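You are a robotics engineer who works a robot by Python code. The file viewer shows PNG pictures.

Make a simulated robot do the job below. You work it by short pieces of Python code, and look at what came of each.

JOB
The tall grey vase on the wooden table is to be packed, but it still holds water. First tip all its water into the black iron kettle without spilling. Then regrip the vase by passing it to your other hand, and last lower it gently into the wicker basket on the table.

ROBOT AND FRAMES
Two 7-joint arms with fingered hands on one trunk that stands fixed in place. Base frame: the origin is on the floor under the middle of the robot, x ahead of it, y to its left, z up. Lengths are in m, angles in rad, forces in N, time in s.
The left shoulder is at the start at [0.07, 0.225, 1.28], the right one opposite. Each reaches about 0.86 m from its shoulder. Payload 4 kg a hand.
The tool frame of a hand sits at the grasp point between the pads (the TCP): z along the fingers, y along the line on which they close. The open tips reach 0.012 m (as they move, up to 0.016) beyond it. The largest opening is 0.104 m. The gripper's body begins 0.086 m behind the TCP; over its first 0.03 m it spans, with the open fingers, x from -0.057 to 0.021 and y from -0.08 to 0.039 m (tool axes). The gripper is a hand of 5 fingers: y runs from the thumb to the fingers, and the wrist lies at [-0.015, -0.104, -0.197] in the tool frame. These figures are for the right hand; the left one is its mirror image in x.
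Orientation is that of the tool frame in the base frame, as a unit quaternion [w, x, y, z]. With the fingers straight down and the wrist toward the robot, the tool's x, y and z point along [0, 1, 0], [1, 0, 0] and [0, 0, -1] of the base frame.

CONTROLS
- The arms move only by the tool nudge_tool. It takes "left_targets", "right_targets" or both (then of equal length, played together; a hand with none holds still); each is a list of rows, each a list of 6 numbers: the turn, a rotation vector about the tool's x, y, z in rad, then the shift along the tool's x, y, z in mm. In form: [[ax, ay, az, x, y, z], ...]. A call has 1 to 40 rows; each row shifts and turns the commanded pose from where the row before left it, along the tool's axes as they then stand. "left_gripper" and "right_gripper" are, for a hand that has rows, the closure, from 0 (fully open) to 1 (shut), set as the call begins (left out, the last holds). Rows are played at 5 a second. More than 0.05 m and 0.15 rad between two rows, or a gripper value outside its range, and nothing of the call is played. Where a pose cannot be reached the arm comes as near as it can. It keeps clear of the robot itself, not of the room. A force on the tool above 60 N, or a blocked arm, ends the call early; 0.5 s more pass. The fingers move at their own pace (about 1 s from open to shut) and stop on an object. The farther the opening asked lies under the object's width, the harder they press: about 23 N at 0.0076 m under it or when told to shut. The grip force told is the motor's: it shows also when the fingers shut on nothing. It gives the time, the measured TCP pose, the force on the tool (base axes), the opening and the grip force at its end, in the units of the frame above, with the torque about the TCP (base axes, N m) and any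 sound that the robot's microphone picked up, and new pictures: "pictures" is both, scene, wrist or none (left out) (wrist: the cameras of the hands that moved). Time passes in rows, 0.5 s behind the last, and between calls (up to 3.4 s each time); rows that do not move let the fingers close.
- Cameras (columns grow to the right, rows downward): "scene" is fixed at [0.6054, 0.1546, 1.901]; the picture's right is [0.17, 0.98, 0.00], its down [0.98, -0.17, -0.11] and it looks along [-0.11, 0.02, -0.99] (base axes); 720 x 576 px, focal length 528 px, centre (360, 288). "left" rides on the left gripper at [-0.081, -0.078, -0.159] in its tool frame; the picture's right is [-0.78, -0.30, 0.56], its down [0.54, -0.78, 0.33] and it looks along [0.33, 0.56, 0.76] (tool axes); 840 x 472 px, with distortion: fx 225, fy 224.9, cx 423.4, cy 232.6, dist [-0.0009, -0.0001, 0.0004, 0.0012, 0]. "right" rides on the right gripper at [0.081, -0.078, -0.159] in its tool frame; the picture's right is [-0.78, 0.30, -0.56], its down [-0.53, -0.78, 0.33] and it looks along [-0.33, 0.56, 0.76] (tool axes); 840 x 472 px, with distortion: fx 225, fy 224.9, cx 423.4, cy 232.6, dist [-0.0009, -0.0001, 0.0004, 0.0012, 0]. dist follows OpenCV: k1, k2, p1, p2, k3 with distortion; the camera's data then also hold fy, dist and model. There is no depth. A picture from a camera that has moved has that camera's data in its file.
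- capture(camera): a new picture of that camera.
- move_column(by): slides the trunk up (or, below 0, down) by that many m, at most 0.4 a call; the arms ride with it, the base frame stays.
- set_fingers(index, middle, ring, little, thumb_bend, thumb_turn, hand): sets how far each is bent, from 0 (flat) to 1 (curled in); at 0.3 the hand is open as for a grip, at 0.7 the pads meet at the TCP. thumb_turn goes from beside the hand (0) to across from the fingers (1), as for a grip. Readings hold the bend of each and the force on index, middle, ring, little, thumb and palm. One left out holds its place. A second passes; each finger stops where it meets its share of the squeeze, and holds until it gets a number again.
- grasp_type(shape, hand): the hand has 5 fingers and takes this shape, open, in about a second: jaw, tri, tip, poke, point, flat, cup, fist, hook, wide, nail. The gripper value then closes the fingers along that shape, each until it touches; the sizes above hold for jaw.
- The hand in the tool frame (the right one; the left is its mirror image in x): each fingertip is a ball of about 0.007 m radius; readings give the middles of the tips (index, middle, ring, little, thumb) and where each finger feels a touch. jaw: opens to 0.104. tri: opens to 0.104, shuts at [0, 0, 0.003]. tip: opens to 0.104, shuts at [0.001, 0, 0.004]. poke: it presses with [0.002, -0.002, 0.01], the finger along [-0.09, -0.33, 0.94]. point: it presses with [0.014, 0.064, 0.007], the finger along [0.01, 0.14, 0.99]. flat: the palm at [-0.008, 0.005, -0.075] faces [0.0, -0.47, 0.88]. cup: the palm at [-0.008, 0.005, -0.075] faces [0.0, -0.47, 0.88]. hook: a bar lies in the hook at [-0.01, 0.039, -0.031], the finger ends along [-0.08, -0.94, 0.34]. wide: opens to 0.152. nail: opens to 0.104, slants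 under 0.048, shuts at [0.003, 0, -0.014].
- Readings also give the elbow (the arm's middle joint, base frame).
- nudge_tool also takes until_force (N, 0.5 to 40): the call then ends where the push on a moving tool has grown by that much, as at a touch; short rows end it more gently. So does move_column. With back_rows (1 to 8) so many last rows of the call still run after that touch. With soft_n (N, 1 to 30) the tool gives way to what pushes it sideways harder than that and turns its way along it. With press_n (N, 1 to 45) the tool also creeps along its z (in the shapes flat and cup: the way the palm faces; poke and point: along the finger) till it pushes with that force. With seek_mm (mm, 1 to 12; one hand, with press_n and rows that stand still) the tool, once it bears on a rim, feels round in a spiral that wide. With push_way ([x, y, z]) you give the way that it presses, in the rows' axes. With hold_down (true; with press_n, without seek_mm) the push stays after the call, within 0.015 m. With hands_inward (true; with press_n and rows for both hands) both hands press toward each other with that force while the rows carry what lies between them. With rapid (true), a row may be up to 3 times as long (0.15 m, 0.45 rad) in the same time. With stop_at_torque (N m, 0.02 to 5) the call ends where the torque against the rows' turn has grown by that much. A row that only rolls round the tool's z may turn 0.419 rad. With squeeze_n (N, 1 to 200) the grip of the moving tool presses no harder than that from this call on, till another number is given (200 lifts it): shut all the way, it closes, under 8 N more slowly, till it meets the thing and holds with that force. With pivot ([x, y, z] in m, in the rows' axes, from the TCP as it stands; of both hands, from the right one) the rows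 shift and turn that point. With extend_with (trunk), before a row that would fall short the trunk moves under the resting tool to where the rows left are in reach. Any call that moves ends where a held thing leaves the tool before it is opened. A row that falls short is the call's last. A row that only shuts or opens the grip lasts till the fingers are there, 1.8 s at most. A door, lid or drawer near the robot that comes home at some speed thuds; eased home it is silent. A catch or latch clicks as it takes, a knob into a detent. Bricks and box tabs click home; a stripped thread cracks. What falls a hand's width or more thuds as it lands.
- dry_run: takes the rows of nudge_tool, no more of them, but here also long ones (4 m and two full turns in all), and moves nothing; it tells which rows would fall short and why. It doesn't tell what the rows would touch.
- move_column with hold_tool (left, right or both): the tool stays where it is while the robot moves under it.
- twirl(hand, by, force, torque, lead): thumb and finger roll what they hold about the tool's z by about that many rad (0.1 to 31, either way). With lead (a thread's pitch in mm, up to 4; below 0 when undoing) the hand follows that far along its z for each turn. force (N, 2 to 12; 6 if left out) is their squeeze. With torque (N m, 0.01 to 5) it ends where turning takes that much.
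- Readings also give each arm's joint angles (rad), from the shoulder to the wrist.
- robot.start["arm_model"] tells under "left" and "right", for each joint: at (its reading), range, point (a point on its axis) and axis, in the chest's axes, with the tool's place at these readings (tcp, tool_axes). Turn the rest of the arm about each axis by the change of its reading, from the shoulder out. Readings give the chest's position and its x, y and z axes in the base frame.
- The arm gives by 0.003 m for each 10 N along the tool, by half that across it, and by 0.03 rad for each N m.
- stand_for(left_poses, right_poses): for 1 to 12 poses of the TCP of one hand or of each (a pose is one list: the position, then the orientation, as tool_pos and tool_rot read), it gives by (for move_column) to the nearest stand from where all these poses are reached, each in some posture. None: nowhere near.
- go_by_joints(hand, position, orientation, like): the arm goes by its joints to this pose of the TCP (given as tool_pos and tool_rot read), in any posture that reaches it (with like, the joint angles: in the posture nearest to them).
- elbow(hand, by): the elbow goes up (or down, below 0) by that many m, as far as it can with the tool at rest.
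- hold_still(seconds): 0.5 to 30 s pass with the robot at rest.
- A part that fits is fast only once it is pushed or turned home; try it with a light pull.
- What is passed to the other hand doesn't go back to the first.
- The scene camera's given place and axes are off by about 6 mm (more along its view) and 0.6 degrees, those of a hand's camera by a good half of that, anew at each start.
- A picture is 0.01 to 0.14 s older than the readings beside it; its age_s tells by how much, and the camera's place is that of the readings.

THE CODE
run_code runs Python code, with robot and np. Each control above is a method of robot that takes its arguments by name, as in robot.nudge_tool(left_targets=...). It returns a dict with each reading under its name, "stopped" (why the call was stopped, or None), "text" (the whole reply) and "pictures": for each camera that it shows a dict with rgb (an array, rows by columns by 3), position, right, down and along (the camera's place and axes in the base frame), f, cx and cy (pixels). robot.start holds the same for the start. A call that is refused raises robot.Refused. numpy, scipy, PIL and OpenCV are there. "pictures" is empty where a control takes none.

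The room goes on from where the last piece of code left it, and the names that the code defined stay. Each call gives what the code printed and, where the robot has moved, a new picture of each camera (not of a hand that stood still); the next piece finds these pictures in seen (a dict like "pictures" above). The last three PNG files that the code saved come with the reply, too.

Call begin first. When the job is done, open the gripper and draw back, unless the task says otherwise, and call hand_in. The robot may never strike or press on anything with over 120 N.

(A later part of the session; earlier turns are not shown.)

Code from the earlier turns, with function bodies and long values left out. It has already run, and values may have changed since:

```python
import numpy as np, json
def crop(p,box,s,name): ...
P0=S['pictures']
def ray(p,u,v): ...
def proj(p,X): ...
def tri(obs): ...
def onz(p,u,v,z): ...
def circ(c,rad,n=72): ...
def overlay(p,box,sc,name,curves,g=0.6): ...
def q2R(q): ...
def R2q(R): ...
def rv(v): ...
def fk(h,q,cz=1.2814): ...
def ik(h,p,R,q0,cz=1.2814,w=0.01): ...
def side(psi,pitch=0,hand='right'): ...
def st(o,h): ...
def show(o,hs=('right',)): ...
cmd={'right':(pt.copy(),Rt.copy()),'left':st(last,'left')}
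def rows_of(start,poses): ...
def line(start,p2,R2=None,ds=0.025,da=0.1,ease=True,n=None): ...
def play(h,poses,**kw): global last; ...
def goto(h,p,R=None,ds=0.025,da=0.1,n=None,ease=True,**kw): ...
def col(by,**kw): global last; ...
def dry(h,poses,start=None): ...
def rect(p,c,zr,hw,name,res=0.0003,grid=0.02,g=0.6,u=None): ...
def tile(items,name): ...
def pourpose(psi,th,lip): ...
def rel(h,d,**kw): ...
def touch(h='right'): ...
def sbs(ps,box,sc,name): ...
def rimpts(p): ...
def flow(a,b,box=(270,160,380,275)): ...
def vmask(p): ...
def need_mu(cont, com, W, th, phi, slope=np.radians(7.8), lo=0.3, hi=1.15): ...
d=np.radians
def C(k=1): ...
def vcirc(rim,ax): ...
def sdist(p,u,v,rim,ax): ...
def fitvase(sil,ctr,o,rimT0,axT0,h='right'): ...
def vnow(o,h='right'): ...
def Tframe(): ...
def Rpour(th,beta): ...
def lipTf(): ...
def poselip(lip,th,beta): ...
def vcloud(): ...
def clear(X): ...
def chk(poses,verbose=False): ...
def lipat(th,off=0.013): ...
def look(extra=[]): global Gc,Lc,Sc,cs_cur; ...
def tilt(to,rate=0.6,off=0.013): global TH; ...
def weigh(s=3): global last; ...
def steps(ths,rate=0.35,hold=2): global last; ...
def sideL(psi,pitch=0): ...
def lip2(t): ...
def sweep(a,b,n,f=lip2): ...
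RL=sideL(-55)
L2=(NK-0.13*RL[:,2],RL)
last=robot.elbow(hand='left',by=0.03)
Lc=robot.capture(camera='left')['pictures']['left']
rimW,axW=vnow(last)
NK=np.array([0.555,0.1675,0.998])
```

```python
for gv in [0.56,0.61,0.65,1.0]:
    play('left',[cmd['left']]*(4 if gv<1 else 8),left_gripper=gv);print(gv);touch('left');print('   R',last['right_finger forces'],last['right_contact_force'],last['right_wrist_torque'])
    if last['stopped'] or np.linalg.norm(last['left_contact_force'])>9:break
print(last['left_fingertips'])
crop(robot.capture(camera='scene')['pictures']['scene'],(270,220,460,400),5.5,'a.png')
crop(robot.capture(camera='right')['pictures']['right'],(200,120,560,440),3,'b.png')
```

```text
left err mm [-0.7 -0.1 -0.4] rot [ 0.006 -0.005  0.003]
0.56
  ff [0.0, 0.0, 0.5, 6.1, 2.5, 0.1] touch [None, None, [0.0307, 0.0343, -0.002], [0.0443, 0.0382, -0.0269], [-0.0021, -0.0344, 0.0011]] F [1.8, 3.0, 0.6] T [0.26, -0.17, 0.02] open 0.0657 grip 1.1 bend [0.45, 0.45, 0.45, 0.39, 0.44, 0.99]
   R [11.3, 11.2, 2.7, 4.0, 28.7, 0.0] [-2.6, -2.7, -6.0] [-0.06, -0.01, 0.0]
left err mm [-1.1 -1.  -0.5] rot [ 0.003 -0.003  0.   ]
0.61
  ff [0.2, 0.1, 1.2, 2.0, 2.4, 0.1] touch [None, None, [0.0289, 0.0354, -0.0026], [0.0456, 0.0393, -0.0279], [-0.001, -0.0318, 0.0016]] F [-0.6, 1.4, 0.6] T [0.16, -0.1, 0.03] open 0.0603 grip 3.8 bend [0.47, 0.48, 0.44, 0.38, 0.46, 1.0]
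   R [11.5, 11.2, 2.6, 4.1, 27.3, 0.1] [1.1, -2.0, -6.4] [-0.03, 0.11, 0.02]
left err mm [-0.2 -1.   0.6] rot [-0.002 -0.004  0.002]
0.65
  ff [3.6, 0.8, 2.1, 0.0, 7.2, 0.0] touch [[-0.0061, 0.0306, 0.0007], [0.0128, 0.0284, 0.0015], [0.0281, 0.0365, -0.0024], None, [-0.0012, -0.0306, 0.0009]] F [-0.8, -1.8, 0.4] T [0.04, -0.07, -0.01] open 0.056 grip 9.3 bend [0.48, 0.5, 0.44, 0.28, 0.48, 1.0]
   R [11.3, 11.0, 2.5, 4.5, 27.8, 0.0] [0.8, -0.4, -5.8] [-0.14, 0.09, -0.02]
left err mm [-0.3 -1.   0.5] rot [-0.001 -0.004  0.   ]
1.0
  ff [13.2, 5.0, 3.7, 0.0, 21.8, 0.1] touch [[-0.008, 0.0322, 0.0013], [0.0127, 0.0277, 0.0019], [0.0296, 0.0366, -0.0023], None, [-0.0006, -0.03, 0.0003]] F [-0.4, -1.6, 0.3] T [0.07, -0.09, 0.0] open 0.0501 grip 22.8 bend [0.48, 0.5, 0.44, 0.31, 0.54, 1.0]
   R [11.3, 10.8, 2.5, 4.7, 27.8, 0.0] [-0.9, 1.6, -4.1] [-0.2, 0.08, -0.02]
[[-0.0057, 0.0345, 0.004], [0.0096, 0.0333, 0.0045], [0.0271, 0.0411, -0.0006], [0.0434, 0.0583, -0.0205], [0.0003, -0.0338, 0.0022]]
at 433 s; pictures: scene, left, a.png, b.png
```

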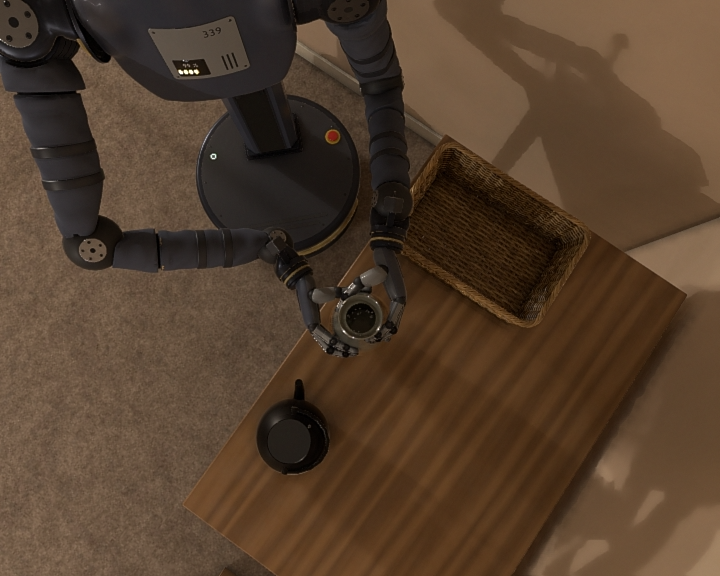

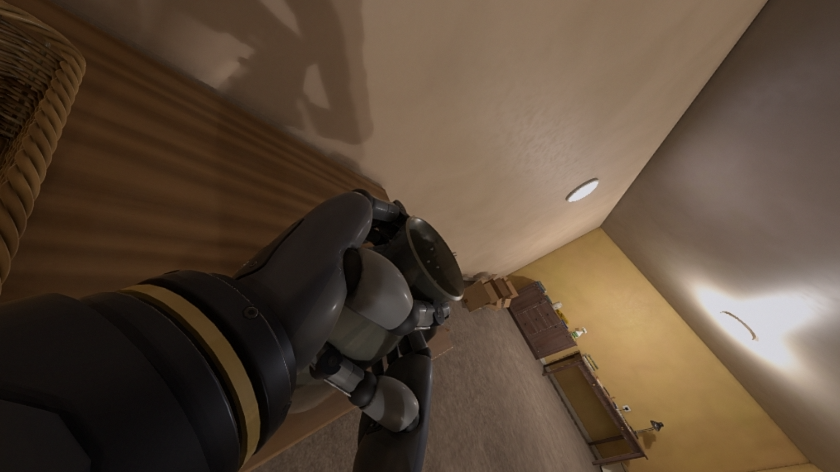

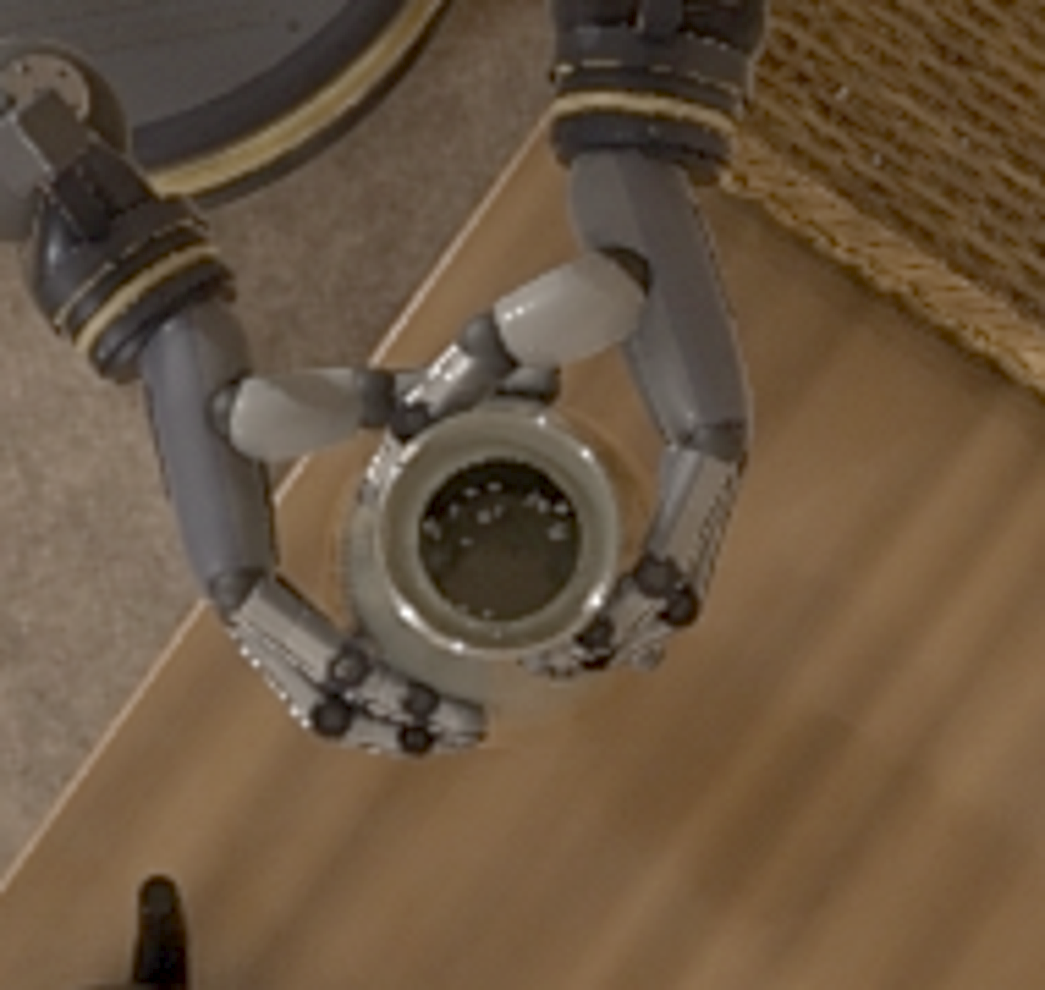

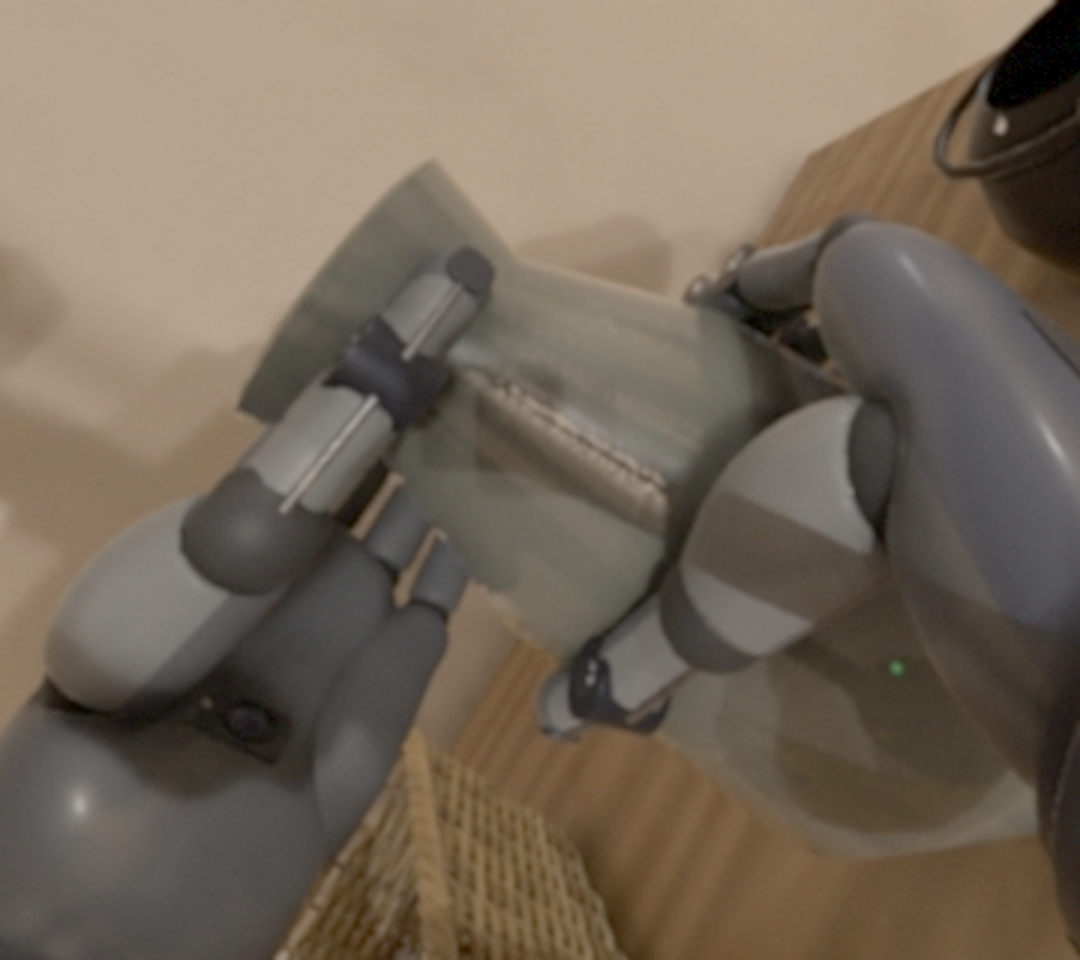

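```python
for i in range(5):
    play('left',[(cmd['left'][0]+[0,0,0.001],RL)]*3);print(last['left_contact_force'],last['right_contact_force'],last['left_finger forces'],last['right_finger forces'])
    if last['left_contact_force'][2]<-5.5:break
last=robot.hold_still(seconds=1.5);touch('left');touch('right')
```

```text
left err mm [-0.7 -0.5 -0.3] rot [-0.002 -0.004  0.002]
[0.3, -0.7, -1.2] [-0.4, 1.3, -3.1] [13.1, 5.0, 3.8, 0.0, 22.0, 0.0] [11.3, 10.8, 2.4, 4.6, 28.0, 0.1]
left err mm [-0.3 -1.8  0.8] rot [-0.002 -0.004  0.002]
[-0.2, -0.8, -3.4] [0.7, 0.8, -1.7] [13.1, 4.7, 3.4, 0.1, 22.3, 0.0] [11.5, 10.8, 2.5, 4.1, 27.2, 0.1]
left err mm [ 1.1 -1.2 -1.1] rot [-0.004 -0.002  0.002]
[-1.6, -1.5, -4.4] [1.4, 1.3, 0.0] [13.1, 4.6, 3.3, 0.0, 22.4, 0.0] [11.7, 10.7, 2.5, 3.9, 26.8, 0.0]
left err mm [ 1.3 -1.7 -0.3] rot [-0.004 -0.002  0.002]
[-1.2, -1.1, -7.2] [1.1, 1.9, 1.8] [13.2, 5.7, 3.2, 0.0, 22.5, 0.0] [11.4, 10.6, 2.5, 4.0, 27.1, 0.0]
  ff [13.1, 5.7, 3.4, 0.0, 22.2, 0.0] touch [[-0.0057, 0.0312, 0.0026], [0.0129, 0.028, 0.0021], [0.0291, 0.0362, -0.0008], None, [0.0004, -0.0306, 0.0005]] F [-0.3, -2.3, -8.4] T [0.09, -0.09, -0.01] open 0.0498 grip 23.2 bend [0.49, 0.51, 0.45, 0.31, 0.54, 1.0]
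  ff [11.4, 10.5, 2.5, 4.0, 27.3, 0.0] touch [[0.0067, 0.0447, 0.005], [-0.0116, 0.0458, 0.0054], [-0.0285, 0.0478, 0.0019], [-0.0481, 0.046, -0.0223], [0.0006, -0.0522, -0.0248]] F [0.2, 0.8, 3.1] T [-0.22, 0.14, 0.02] open 0.099 grip 27.9 bend [0.37, 0.36, 0.35, 0.33, 0.38, 0.96]
at 438 s; pictures: scene, left
```

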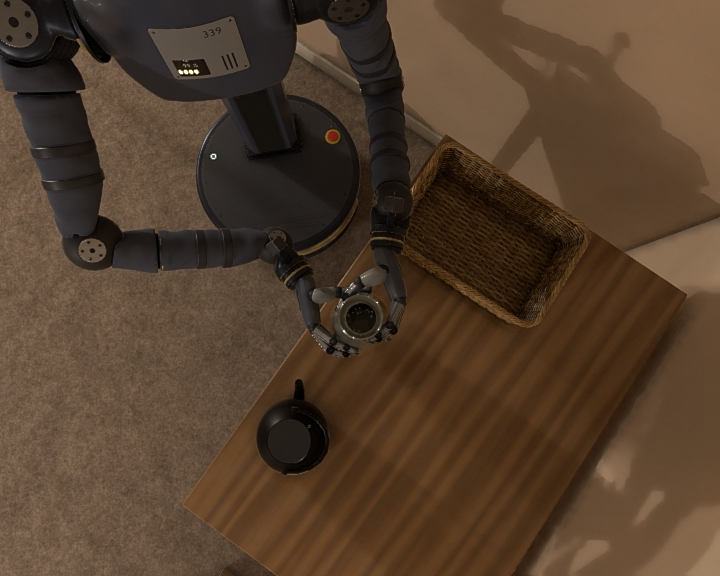

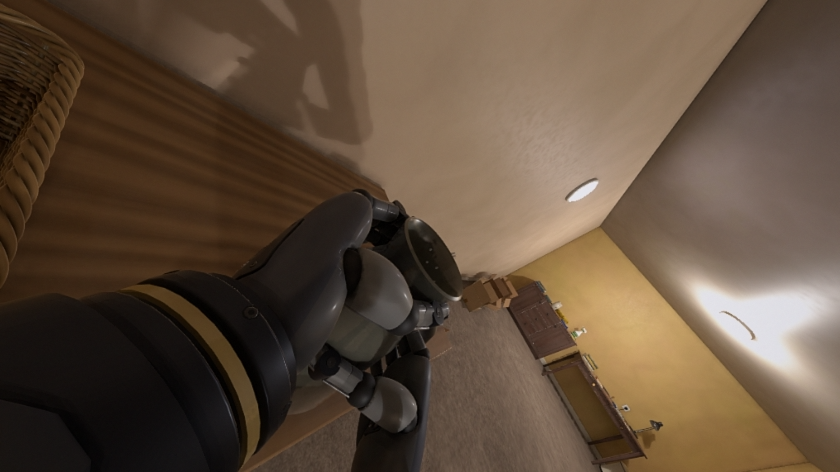

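```python
play('right',[cmd['right']]*6,right_gripper=0.0);touch('right');touch('left')
if last['left_contact_force'][2]<-4 and not last['stopped']:
    rel('right',[-0.003,-0.003,-0.012],ds=0.004);touch('right');touch('left')
    rel('right',[-0.005,0.003,-0.12],ds=0.012);touch('right');touch('left')
show(last,('left','right'))
```

```text
right err mm [ 0.2 -0.2 -0.1] rot [ 0.001 -0.009 -0.005]
  ff [0.0, 0.0, 0.1, 0.1, 0.2, 0.0] touch None F [-0.6, -0.3, -1.0] T [-0.01, 0.01, -0.01] open 0.1523 grip 0.0 bend [0.14, 0.16, 0.13, 0.0, 0.0, 1.0]
  ff [13.0, 5.3, 4.3, 0.0, 20.9, 0.0] touch [[-0.0059, 0.0316, 0.0014], [0.0118, 0.0279, 0.0016], [0.0297, 0.0354, -0.001], None, [-0.0012, -0.0301, 0.0002]] F [-0.8, 0.8, -6.1] T [0.0, -0.09, -0.01] open 0.0495 grip 22.9 bend [0.49, 0.51, 0.45, 0.31, 0.56, 1.0]
right err mm [ 0.1 -1.8 -1.5] rot [-0.001 -0.004 -0.006]
  ff [0.1, 0.0, 0.1, 0.0, 0.0, 0.0] touch None F [0.3, -0.4, 1.0] T [0.0, 0.0, 0.02] open 0.1523 grip 0.1 bend [0.14, 0.16, 0.13, 0.0, 0.0, 1.0]
  ff [12.5, 5.7, 4.0, 0.0, 21.1, 0.0] touch [[-0.0062, 0.033, 0.002], [0.0118, 0.0278, 0.0022], [0.0288, 0.0359, -0.002], None, [0.0002, -0.0289, -0.0001]] F [-0.3, -0.1, -5.5] T [-0.02, 0.0, 0.03] open 0.0494 grip 22.8 bend [0.49, 0.51, 0.45, 0.31, 0.56, 1.0]
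right err mm [ 1.1 -1.  -2.6] rot [-0.001 -0.006 -0.004]
  ff [0.1, 0.0, 0.1, 0.0, 0.1, 0.0] touch None F [0.0, -0.2, -0.5] T [-0.02, -0.01, 0.03] open 0.1523 grip 0.1 bend [0.14, 0.16, 0.13, 0.0, 0.0, 1.0]
  ff [12.3, 5.2, 3.9, 0.0, 20.5, 0.0] touch [[-0.006, 0.0323, 0.0024], [0.0124, 0.0283, 0.0022], [0.0291, 0.0356, -0.0003], None, [0.0015, -0.0297, 0.0]] F [-0.4, 0.7, -5.7] T [-0.03, -0.04, -0.01] open 0.0498 grip 23.0 bend [0.49, 0.51, 0.45, 0.31, 0.52, 1.0]
t 445.1 stopped None chest [0.0005, 0.0005, 1.1915] sound None
  left pos [0.5616, 0.1587, 1.002] rot [0.629, 0.324, 0.626, -0.327] F [-0.4, 0.7, -5.7] T [-0.03, -0.04, -0.01]
   open 0.0498 grip 23.0 ff [12.3, 5.2, 3.9, 0.0, 20.5, 0.0] q [-0.042, 0.22, -0.026, 2.087, 0.614, -0.48, 1.244] el [0.0774, 0.2954, 0.8667]
  right pos [0.506, 0.0444, 0.9103] rot [-0.369, 0.577, 0.388, 0.616] F [0.0, -0.2, -0.5] T [-0.02, -0.01, 0.03]
   open 0.1523 grip 0.1 ff [0.1, 0.0, 0.1, 0.0, 0.1, 0.0] q [1.014, 0.496, -1.962, 1.827, -0.97, -1.183, -2.665] el [0.3202, -0.3654, 1.0252]
at 445 s; pictures: scene, right
```

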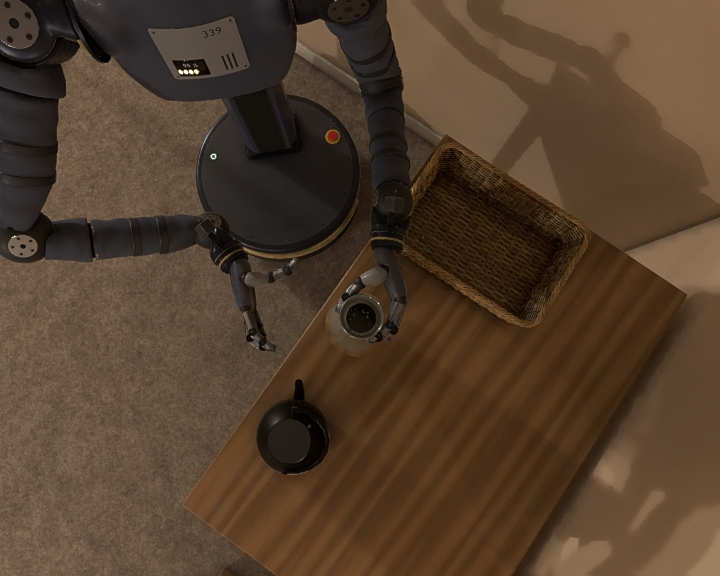

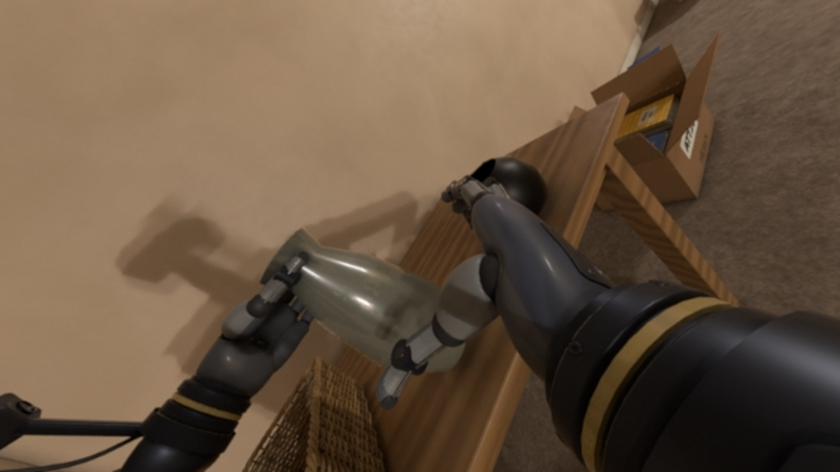

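```python
goto('right',cmd['right'][0]+[-0.03,-0.03,-0.05],ds=0.015)
col(0.07);touch('left');col(0.07);touch('left');show(last,('left','right'))
Gc=robot.capture(camera='right')['pictures']['right'];Sc=robot.capture(camera='scene')['pictures']['scene']
pL,RLn=st(last,'left');nk=pL+RLn@[0,0,-0.006];print(nk)
rect(Gc,nk[:2],(0.88,1.19),0.1,'a.png')
crop(Sc,(290,250,430,390),7,'b.png')
```

```text
right err mm [ 1.8 -0.1 -1.2] rot [ 0.001 -0.006 -0.004]
  ff [12.4, 5.3, 4.0, 0.0, 20.5, 0.0] touch [[-0.0056, 0.0324, 0.0016], [0.0116, 0.0281, 0.0027], [0.0288, 0.0362, -0.0021], None, [-0.0003, -0.0302, -0.0003]] F [0.8, 0.2, -5.3] T [-0.06, 0.0, -0.01] open 0.0498 grip 23.1 bend [0.49, 0.51, 0.45, 0.31, 0.52, 1.0]
  ff [12.7, 5.3, 4.0, 0.0, 20.4, 0.0] touch [[-0.0055, 0.0322, 0.0022], [0.0115, 0.027, 0.0021], [0.0292, 0.0355, -0.0012], None, [0.0003, -0.0299, 0.0004]] F [-0.3, 0.1, -6.7] T [0.0, -0.02, 0.01] open 0.0498 grip 23.0 bend [0.49, 0.51, 0.45, 0.31, 0.52, 1.0]
t 449.8 stopped None chest [0.0005, 0.0002, 1.3291] sound None
  left pos [0.5611, 0.159, 1.1422] rot [0.629, 0.324, 0.627, -0.327] F [-0.3, 0.1, -6.7] T [0.0, -0.02, 0.01]
   open 0.0498 grip 23.0 ff [12.7, 5.3, 4.0, 0.0, 20.4, 0.0] q [-0.042, 0.23, -0.031, 2.089, 0.599, -0.476, 1.267] el [0.0772, 0.3, 1.0102]
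  right pos [0.4756, 0.0138, 1.0023] rot [-0.37, 0.578, 0.388, 0.616] F [0.4, 0.5, -0.2] T [-0.05, -0.01, -0.02]
   open 0.1523 grip 0.0 ff [0.0, 0.1, 0.1, 0.1, 0.0, 0.0] q [0.93, 0.536, -2.042, 1.777, -1.115, -1.241, -2.56] el [0.2996, -0.3789, 1.1507]
[0.5576 0.1639 1.1422]
cam [ 0.3323 -0.0968  1.0745] D 0.34459317871959755 u [ 0.7566 -0.6539  0.    ]
at 450 s; pictures: scene, right, left, a.png, b.png
```

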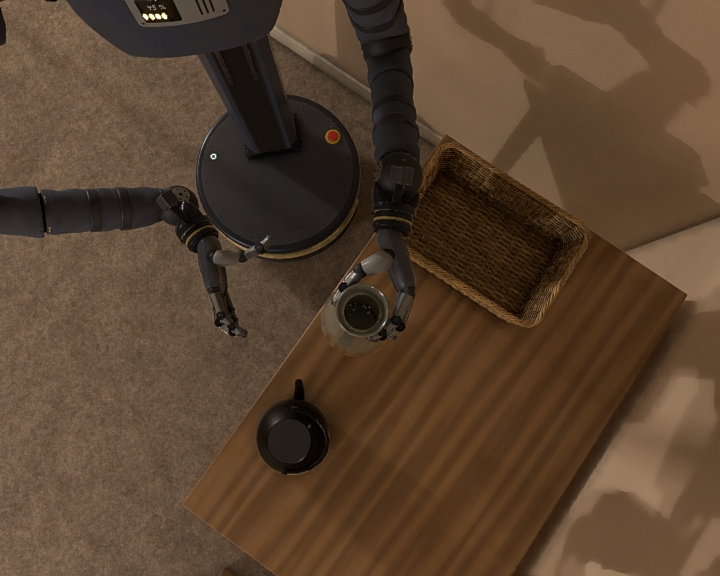

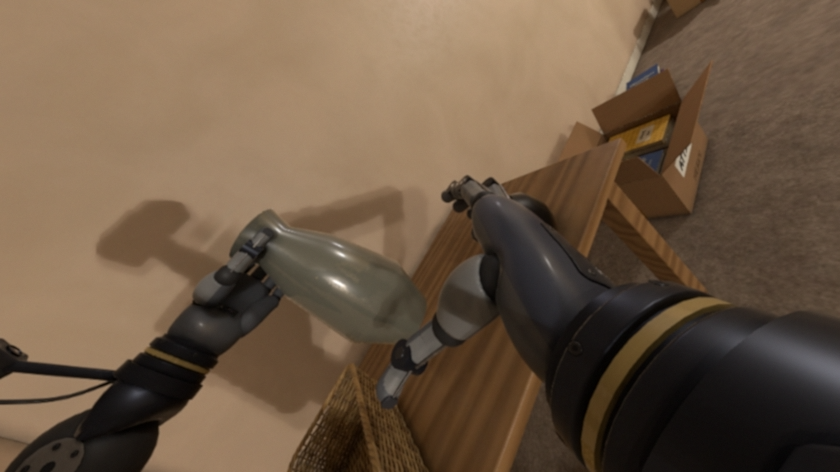

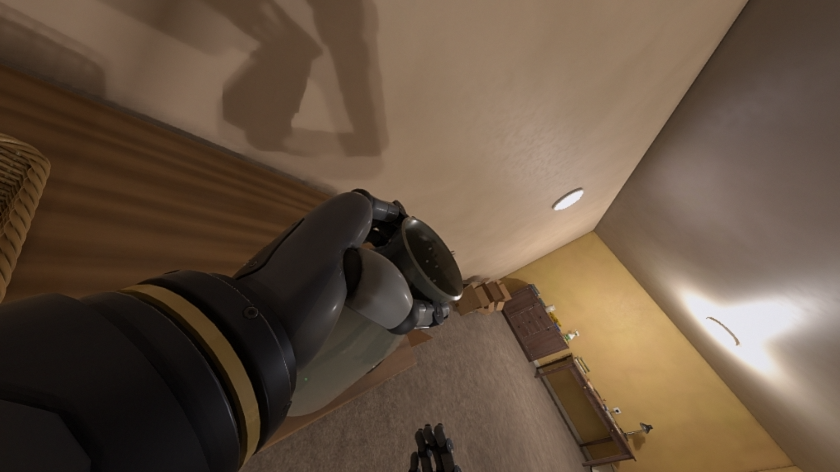

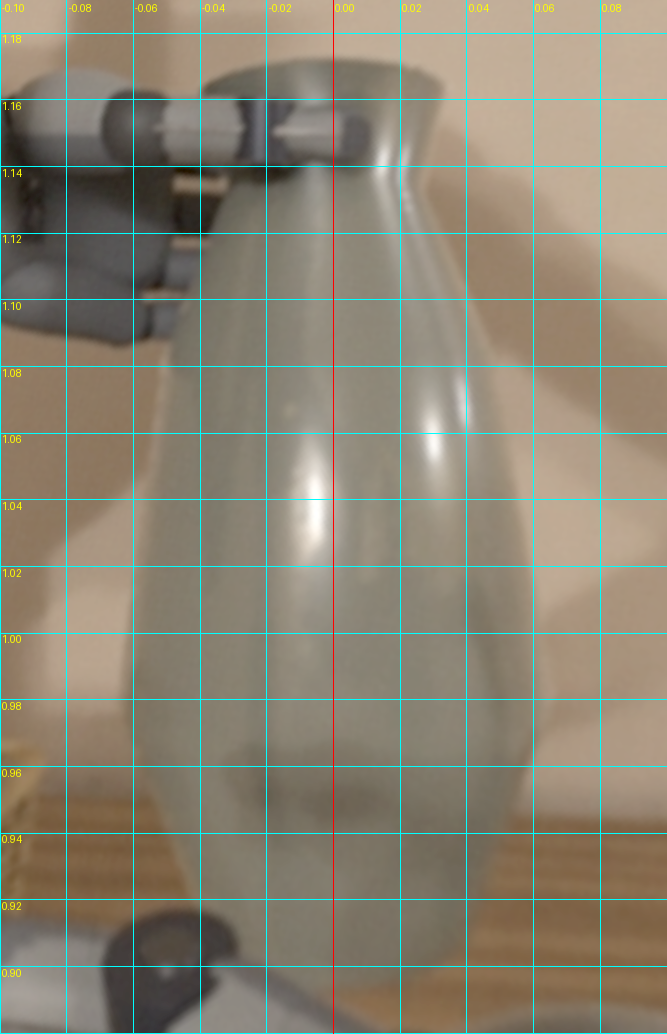

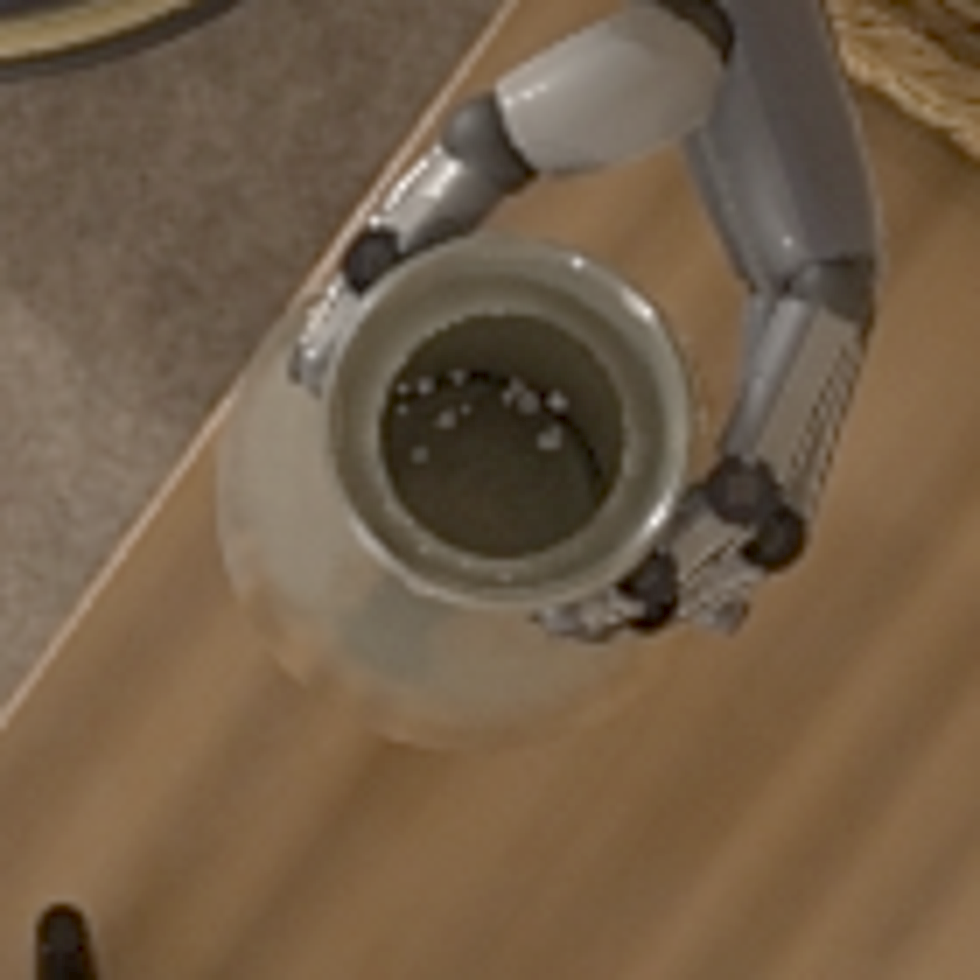

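```python
a=onz(Sc,362.9,310.3,1.163);b=onz(Sc,356.2,322.6,0.983);print(a,b,(a-b)/0.18)
# same measure on the upright vase at the start, as a bias check
a0=onz(P0['scene'],364.6,296.0,0.992);b0=onz(P0['scene'],363.3,305.8,0.812);print(a0,b0,(a0-b0)/0.18)
axw=(a-b)/0.18-(a0-b0)/0.18+[0,0,1];axw/=np.linalg.norm(axw);print('lean',axw,'along right cam u',axw@[0.7566,-0.6539,0])
print('basket floor corners',[onz(P0['scene'],360+u/4,110+v/4,0.748) for u,v in [(150,500),(320,240),(800,520),(640,825)]])
```

```text
[0.5537 0.1677 1.163 ] [0.5602 0.1558 0.983 ] [-0.0361  0.0665  1.    ]
[0.5178 0.178  0.992 ] [0.5201 0.1764 0.812 ] [-0.0126  0.0086  1.    ]
lean [-0.0234  0.0578  0.9981] along right cam u -0.05546503289001081
basket floor corners [array([0.3726, 0.28  , 0.748 ]), array([0.2422, 0.4015, 0.748 ]), array([0.446 , 0.6339, 0.748 ]), array([0.5967, 0.5112, 0.748 ])]
at 450 s; pictures: none, as the robot has not moved
```

```python
axw=np.array([-0.003,0.04,1]);axw/=np.linalg.norm(axw)
Rfix=rv(np.cross(axw,[0,0,1]))
def RLv(psi):return rv([0,0,d(psi+55)])@Rfix@RL
BC=np.array([0.425,0.46])
M1=(np.array([0.52,0.31,1.142]),RLv(-32))
M2=(np.r_[BC,1.142]+0.007*RLv(-8)[:,2],RLv(-8))
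M3=(M2[0]-[0,0,0.175],M2[1])
dry('left',line(cmd['left'],*M1,n=4)+line(M1,*M2,n=4)+line(M2,*M3,n=4))
goto('left',*M1,ds=0.01,da=0.03);show(last,('left',))
e=last['left_elbow']
if e[1]-e[0]<0.42 and not last['stopped']:
    goto('left',*M2,ds=0.01,da=0.03);show(last,('left',))
```

```text
every row is in reach
left fingertips at the last pose, as now bent (base frame): [[0.441, 0.492, 0.973], [0.44, 0.491, 0.957], [0.437, 0.498, 0.941], [0.419, 0.519, 0.926], [0.431, 0.425, 0.966]]
left err mm [ 1.  -1.3  1.5] rot [-0.005 -0.002 -0.003]
t 454.7 stopped None chest [0.0004, 0.0004, 1.329] sound None
  left pos [0.521, 0.3087, 1.1435] rot [0.671, 0.205, 0.688, -0.187] F [0.3, -0.5, -5.9] T [-0.03, -0.07, -0.02]
   open 0.0496 grip 23.7 ff [12.8, 5.4, 4.0, 0.0, 20.6, 0.0] q [-0.229, 0.164, 0.279, 2.232, 0.339, -0.483, 1.452] el [0.0176, 0.2869, 1.0072]
left err mm [ 0.3 -2.2  0.3] rot [ 0.001 -0.    -0.003]
t 460.2 stopped None chest [0.0002, 0.0003, 1.3292] sound None
  left pos [0.4322, 0.4568, 1.1421] rot [0.694, 0.059, 0.717, -0.042] F [-0.4, -0.1, -6.2] T [0.0, -0.07, 0.0]
   open 0.0491 grip 23.0 ff [13.6, 5.5, 4.0, 0.2, 21.6, 0.0] q [-0.347, 0.007, 0.639, 2.313, 0.237, -0.466, 1.527] el [-0.0285, 0.2391, 1.0144]
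at 460 s; pictures: scene, left
```

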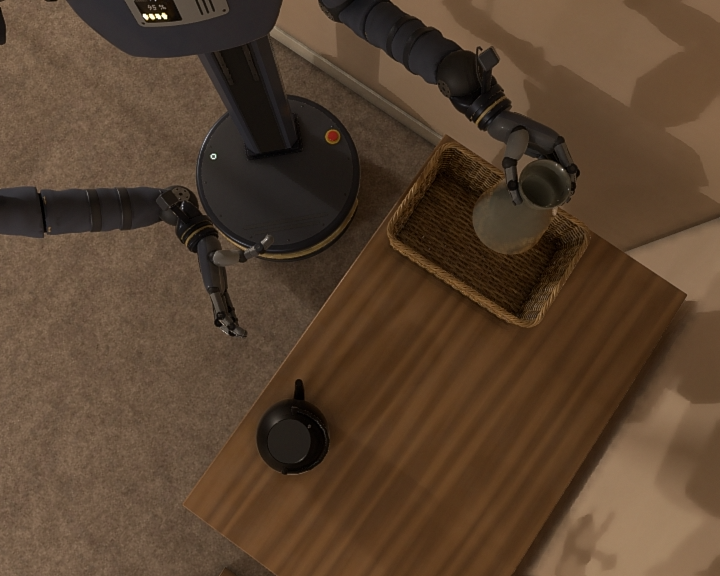

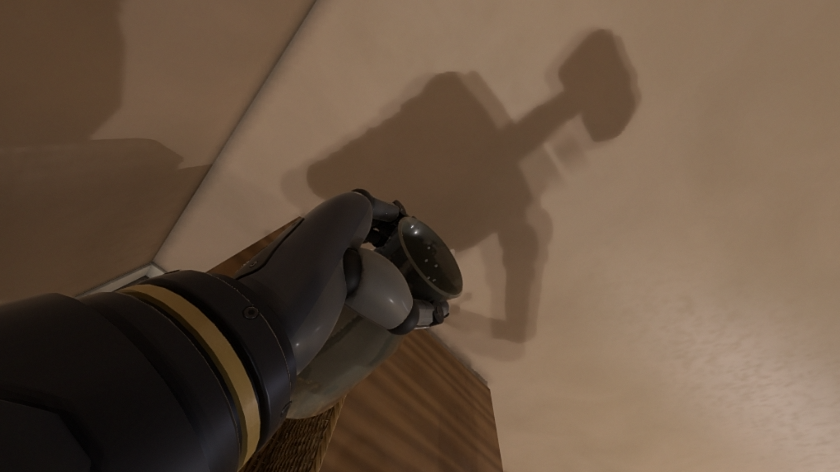

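```python
goto('left',np.r_[M2[0][:2],1.008],ds=0.008,until_force=3.5);touch('left');show(last,('left',))
Gc=robot.capture(camera='right')['pictures']['right'];Sc=robot.capture(camera='scene')['pictures']['scene']
pL,RLn=st(last,'left');nk=pL+RLn@[0,0,-0.006];print(nk)
rect(Gc,nk[:2],(0.76,1.07),0.14,'a.png')
cs_cur=vcirc(nk+[0,0,0.021],np.array([0,0,1.]))
tile([(Sc,(380,120,600,340),5)],'b.png')
```

```text
left err mm [-0.5 -1.6  0.8] rot [ 0.001 -0.    -0.003]
  ff [14.0, 5.3, 3.6, 0.0, 21.3, 0.1] touch [[-0.0057, 0.0322, 0.0038], [0.0124, 0.0281, 0.0025], [0.0294, 0.0353, -0.0005], None, [0.0004, -0.0285, -0.0013]] F [-0.4, 0.2, -6.5] T [-0.03, -0.04, 0.0] open 0.0491 grip 22.7 bend [0.49, 0.51, 0.46, 0.31, 0.56, 1.0]
t 466.6 stopped None chest [0.0001, 0.0006, 1.3292] sound None
  left pos [0.4314, 0.4574, 1.0088] rot [0.694, 0.059, 0.717, -0.042] F [-0.4, 0.2, -6.5] T [-0.03, -0.04, 0.0]
   open 0.0491 grip 22.7 ff [14.0, 5.3, 3.6, 0.0, 21.3, 0.1] q [-0.417, -0.017, 0.536, 1.934, 0.267, -0.003, 1.459] el [-0.0482, 0.2276, 1.0214]
[0.4255 0.4583 1.009 ]
cam [ 0.3325 -0.0966  1.074 ] D 0.5625859829844938 u [ 0.9863 -0.1652  0.    ]
at 467 s; pictures: scene, left, a.png, b.png
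```

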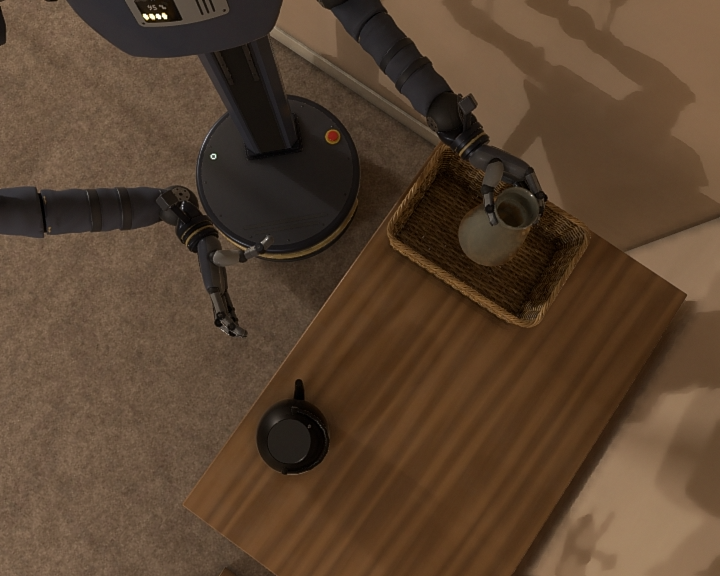

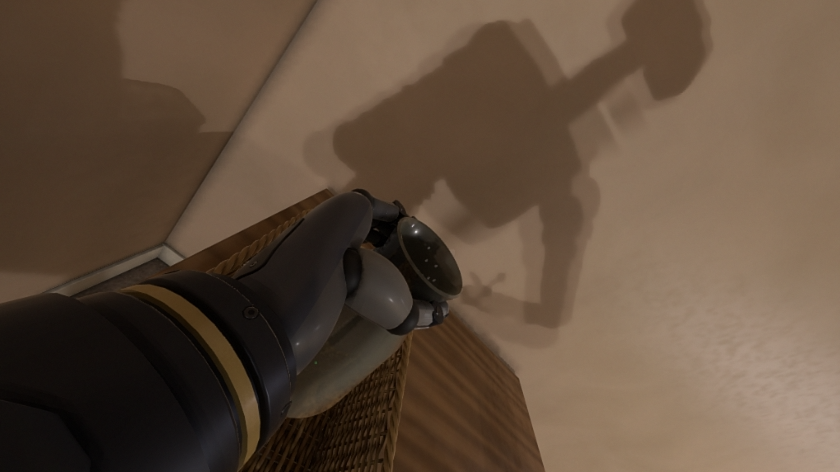

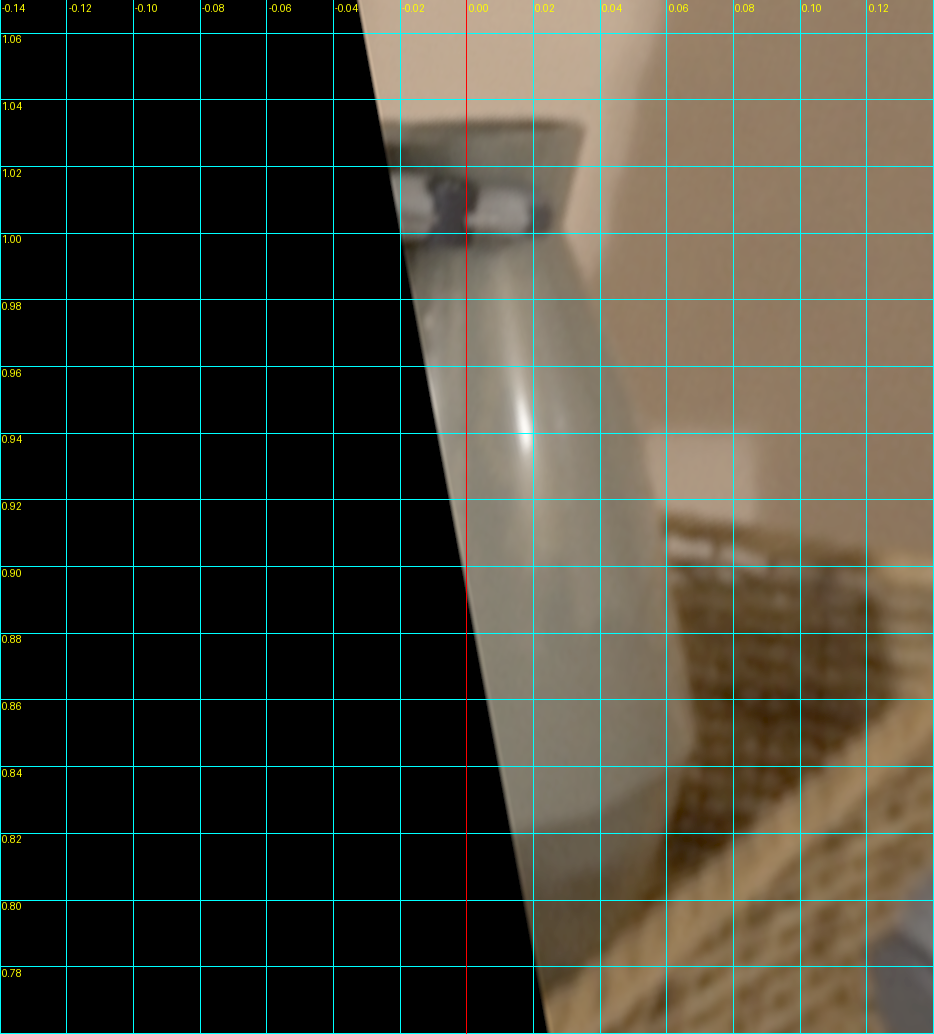

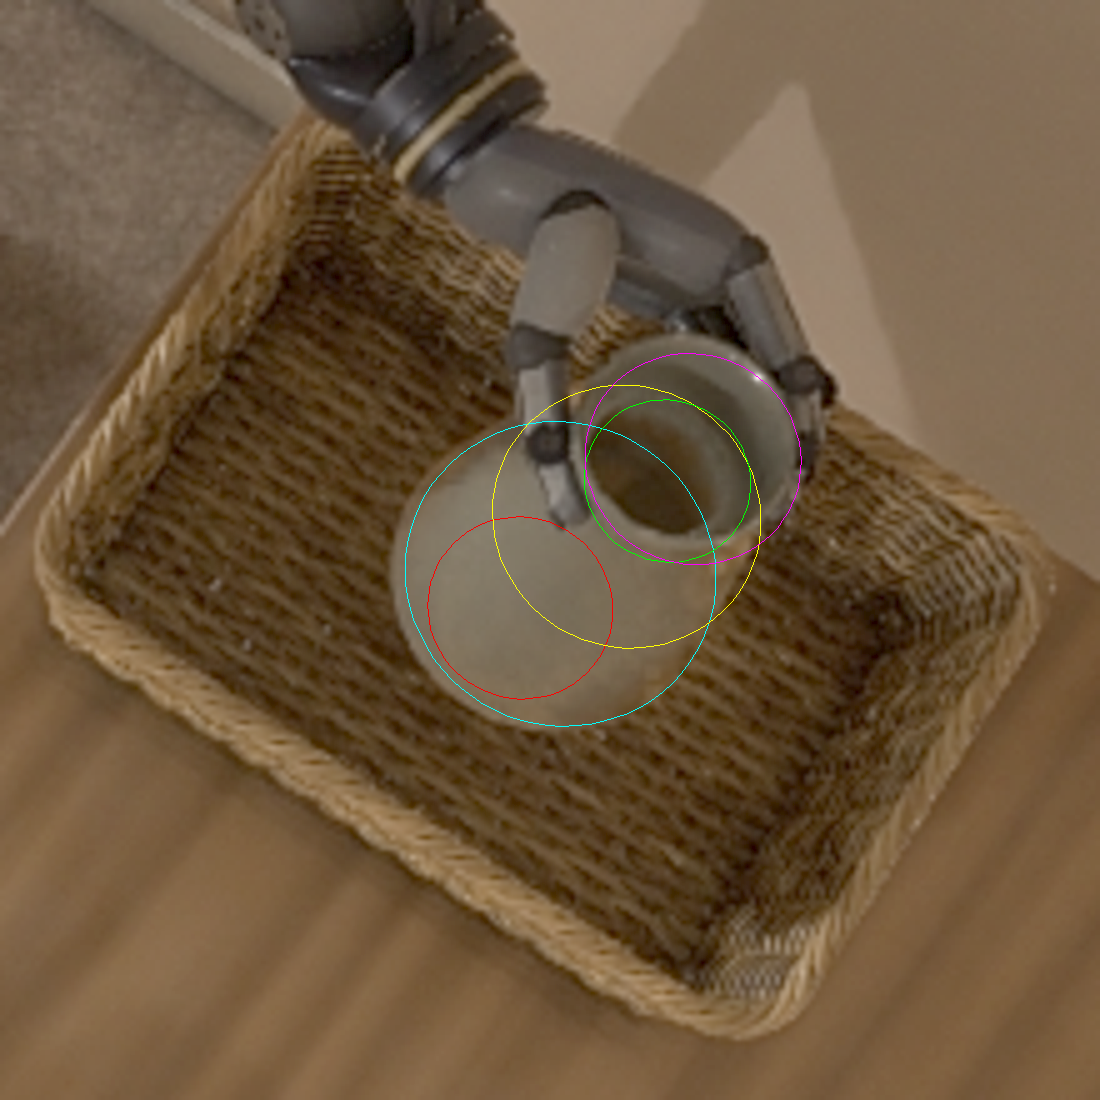

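```python
Rn=rv([0,0.03,0])@cmd['left'][1]
goto('left',cmd['left'][0]+[0,0,-0.012],Rn,n=10);touch('left')
ps=[(cmd['left'][0]-[0,0,0.001*i],Rn) for i in range(1,31)]
play('left',ps,until_force=2.5);touch('left');show(last,('left',))
print([l for l in last['text'].split('\n') if 'sound' in l or 'heard' in l or 'micro' in l])
```

```text
left err mm [ 1.5 -1.   1.6] rot [-0.005 -0.003 -0.003]
  ff [13.8, 5.3, 3.8, 0.0, 21.4, 0.1] touch [[-0.0062, 0.0329, 0.0028], [0.0121, 0.0282, 0.0027], [0.0294, 0.0347, -0.001], None, [0.0002, -0.0291, -0.0012]] F [-0.4, 0.4, -7.1] T [0.0, -0.07, 0.02] open 0.0491 grip 22.8 bend [0.49, 0.51, 0.46, 0.31, 0.56, 1.0]
STOPPED stopped in row 20 (left hand): the force on the tool changed by as much as was asked; the commanded pose now lies on the row's line, as far along as the tool got
  ff [13.4, 5.2, 4.5, 0.0, 21.1, 0.0] touch [[-0.0058, 0.0327, 0.0031], [0.0118, 0.0278, 0.0022], [0.0301, 0.0351, -0.0011], None, [0.0, -0.0284, -0.0008]] F [1.4, -0.4, -3.1] T [0.04, -0.07, 0.02] open 0.0492 grip 22.7 bend [0.49, 0.51, 0.46, 0.31, 0.55, 1.0]
t 473.5 stopped stopped in row 20 (left hand): the force on the tool changed by as much as was asked; the commanded pose now lies on the row's line, as far along as the tool got chest [0.0009, 0.0004, 1.3304] sound None
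  left pos [0.4336, 0.4589, 0.9793] rot [0.682, 0.057, 0.728, -0.044] F [1.4, -0.4, -3.1] T [0.04, -0.07, 0.02]
   open 0.0492 grip 22.7 ff [13.4, 5.2, 4.5, 0.0, 21.1, 0.0] q [-0.41, -0.012, 0.52, 1.859, 0.265, 0.033, 1.443] el [-0.0461, 0.2313, 1.0226]
[]
at 474 s; pictures: scene, left
```

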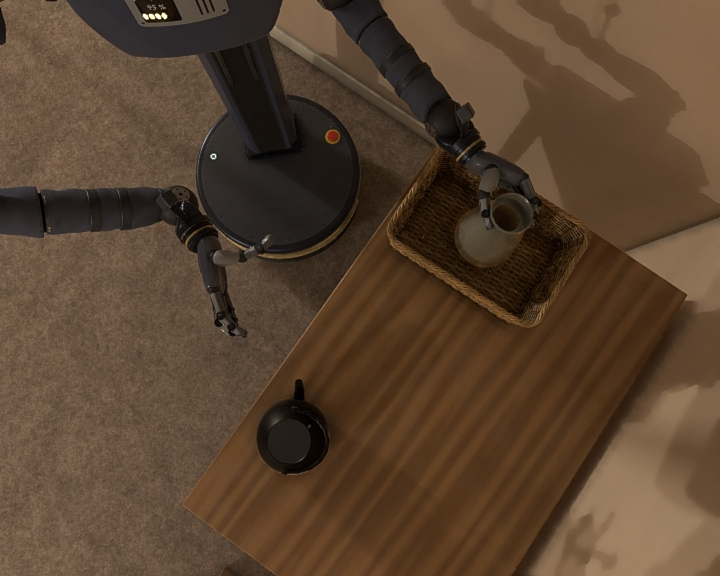

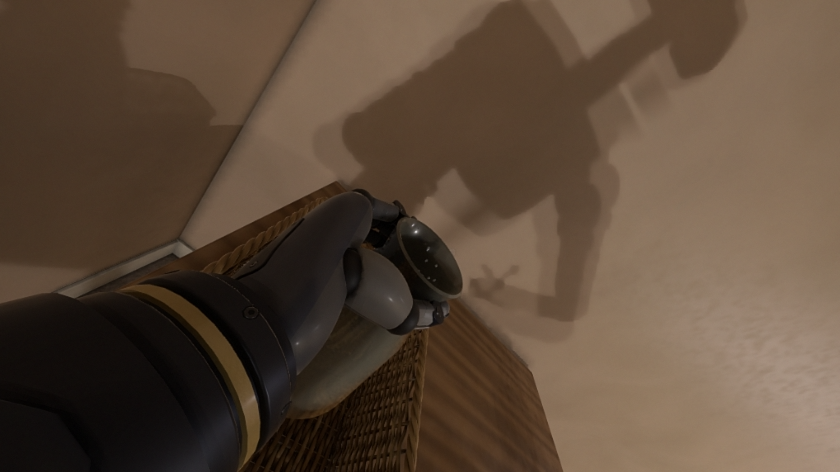

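```python
for i in range(6):
    play('left',[(cmd['left'][0]-[0,0,0.0005],cmd['left'][1])]*4);print(last['left_contact_force'],last['left_wrist_torque'])
    if last['left_contact_force'][2]>-0.5:break
last=robot.hold_still(seconds=1);touch('left')
if last['left_contact_force'][2]>-2:
    for sq in [10,4]:
        play('left',[cmd['left']]*4,squeeze_n=sq);touch('left')
    for gv in [0.56,0.45,0.0]:
        play('left',[cmd['left']]*4,left_gripper=gv);touch('left')
```

```text
left err mm [-0.1 -0.1  0.7] rot [0. 0. 0.]
[0.3, -1.2, -3.3] [0.01, -0.1, -0.02]
left err mm [-0.4 -0.1  1. ] rot [-0.    -0.001 -0.   ]
[0.4, -0.8, -0.9] [0.02, -0.08, -0.02]
left err mm [-0.5 -0.1  1.5] rot [-0.    -0.001 -0.   ]
[0.0, -0.2, -0.1] [0.05, -0.08, -0.01]
  ff [13.2, 4.6, 4.9, 0.0, 21.0, 0.0] touch [[-0.0058, 0.0325, 0.0023], [0.0127, 0.028, 0.002], [0.0289, 0.0346, -0.0006], None, [-0.0002, -0.0285, -0.0009]] F [0.1, 0.4, -1.0] T [0.02, -0.08, -0.01] open 0.049 grip 22.9 bend [0.49, 0.51, 0.46, 0.31, 0.55, 1.0]
left err mm [-1.3 -2.1  1.7] rot [-0.003  0.002  0.003]
  ff [6.0, 1.7, 2.5, 0.0, 9.6, 0.0] touch [[-0.0075, 0.0312, 0.0021], [0.0116, 0.0269, 0.0017], [0.0292, 0.0346, -0.001], None, [0.0004, -0.0303, -0.0009]] F [0.9, 0.3, -1.3] T [-0.05, -0.04, -0.01] open 0.0533 grip 10.5 bend [0.48, 0.51, 0.46, 0.3, 0.5, 1.0]
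left err mm [-1.3 -2.   1.7] rot [-0.001  0.002  0.001]
  ff [2.8, 0.2, 1.2, 0.1, 4.4, 0.0] touch [[-0.0071, 0.0312, 0.0018], None, [0.0289, 0.0344, -0.0009], None, [-0.0013, -0.03, -0.0009]] F [0.3, -0.9, -1.5] T [-0.03, -0.01, -0.03] open 0.055 grip 4.1 bend [0.48, 0.5, 0.45, 0.31, 0.49, 1.0]
left err mm [-1.3 -2.   1.7] rot [ 0.     0.001 -0.   ]
  ff [0.0, 0.0, 0.0, 1.0, 1.2, 0.0] touch [None, None, None, [0.0441, 0.036, -0.0211], [-0.0006, -0.0347, 0.0008]] F [-1.0, -0.2, -0.5] T [0.08, -0.03, -0.01] open 0.0658 grip 0.1 bend [0.44, 0.46, 0.44, 0.43, 0.45, 1.0]
left err mm [-1.1 -1.9  1.6] rot [-0.001  0.002 -0.001]
  ff [0.0, 0.0, 0.1, 0.1, 0.1, 0.0] touch None F [-0.2, -1.1, 0.2] T [-0.03, 0.03, 0.01] open 0.0852 grip 0.0 bend [0.38, 0.38, 0.38, 0.38, 0.37, 0.98]
left err mm [-1.2 -2.   1.5] rot [-0.001  0.002 -0.001]
  ff [0.0, 0.1, 0.1, 0.1, 0.0, 0.0] touch None F [0.0, 0.3, 0.3] T [-0.01, -0.01, 0.02] open 0.1512 grip 0.0 bend [0.14, 0.16, 0.13, 0.0, 0.0, 1.0]
at 486 s; pictures: scene, left
```

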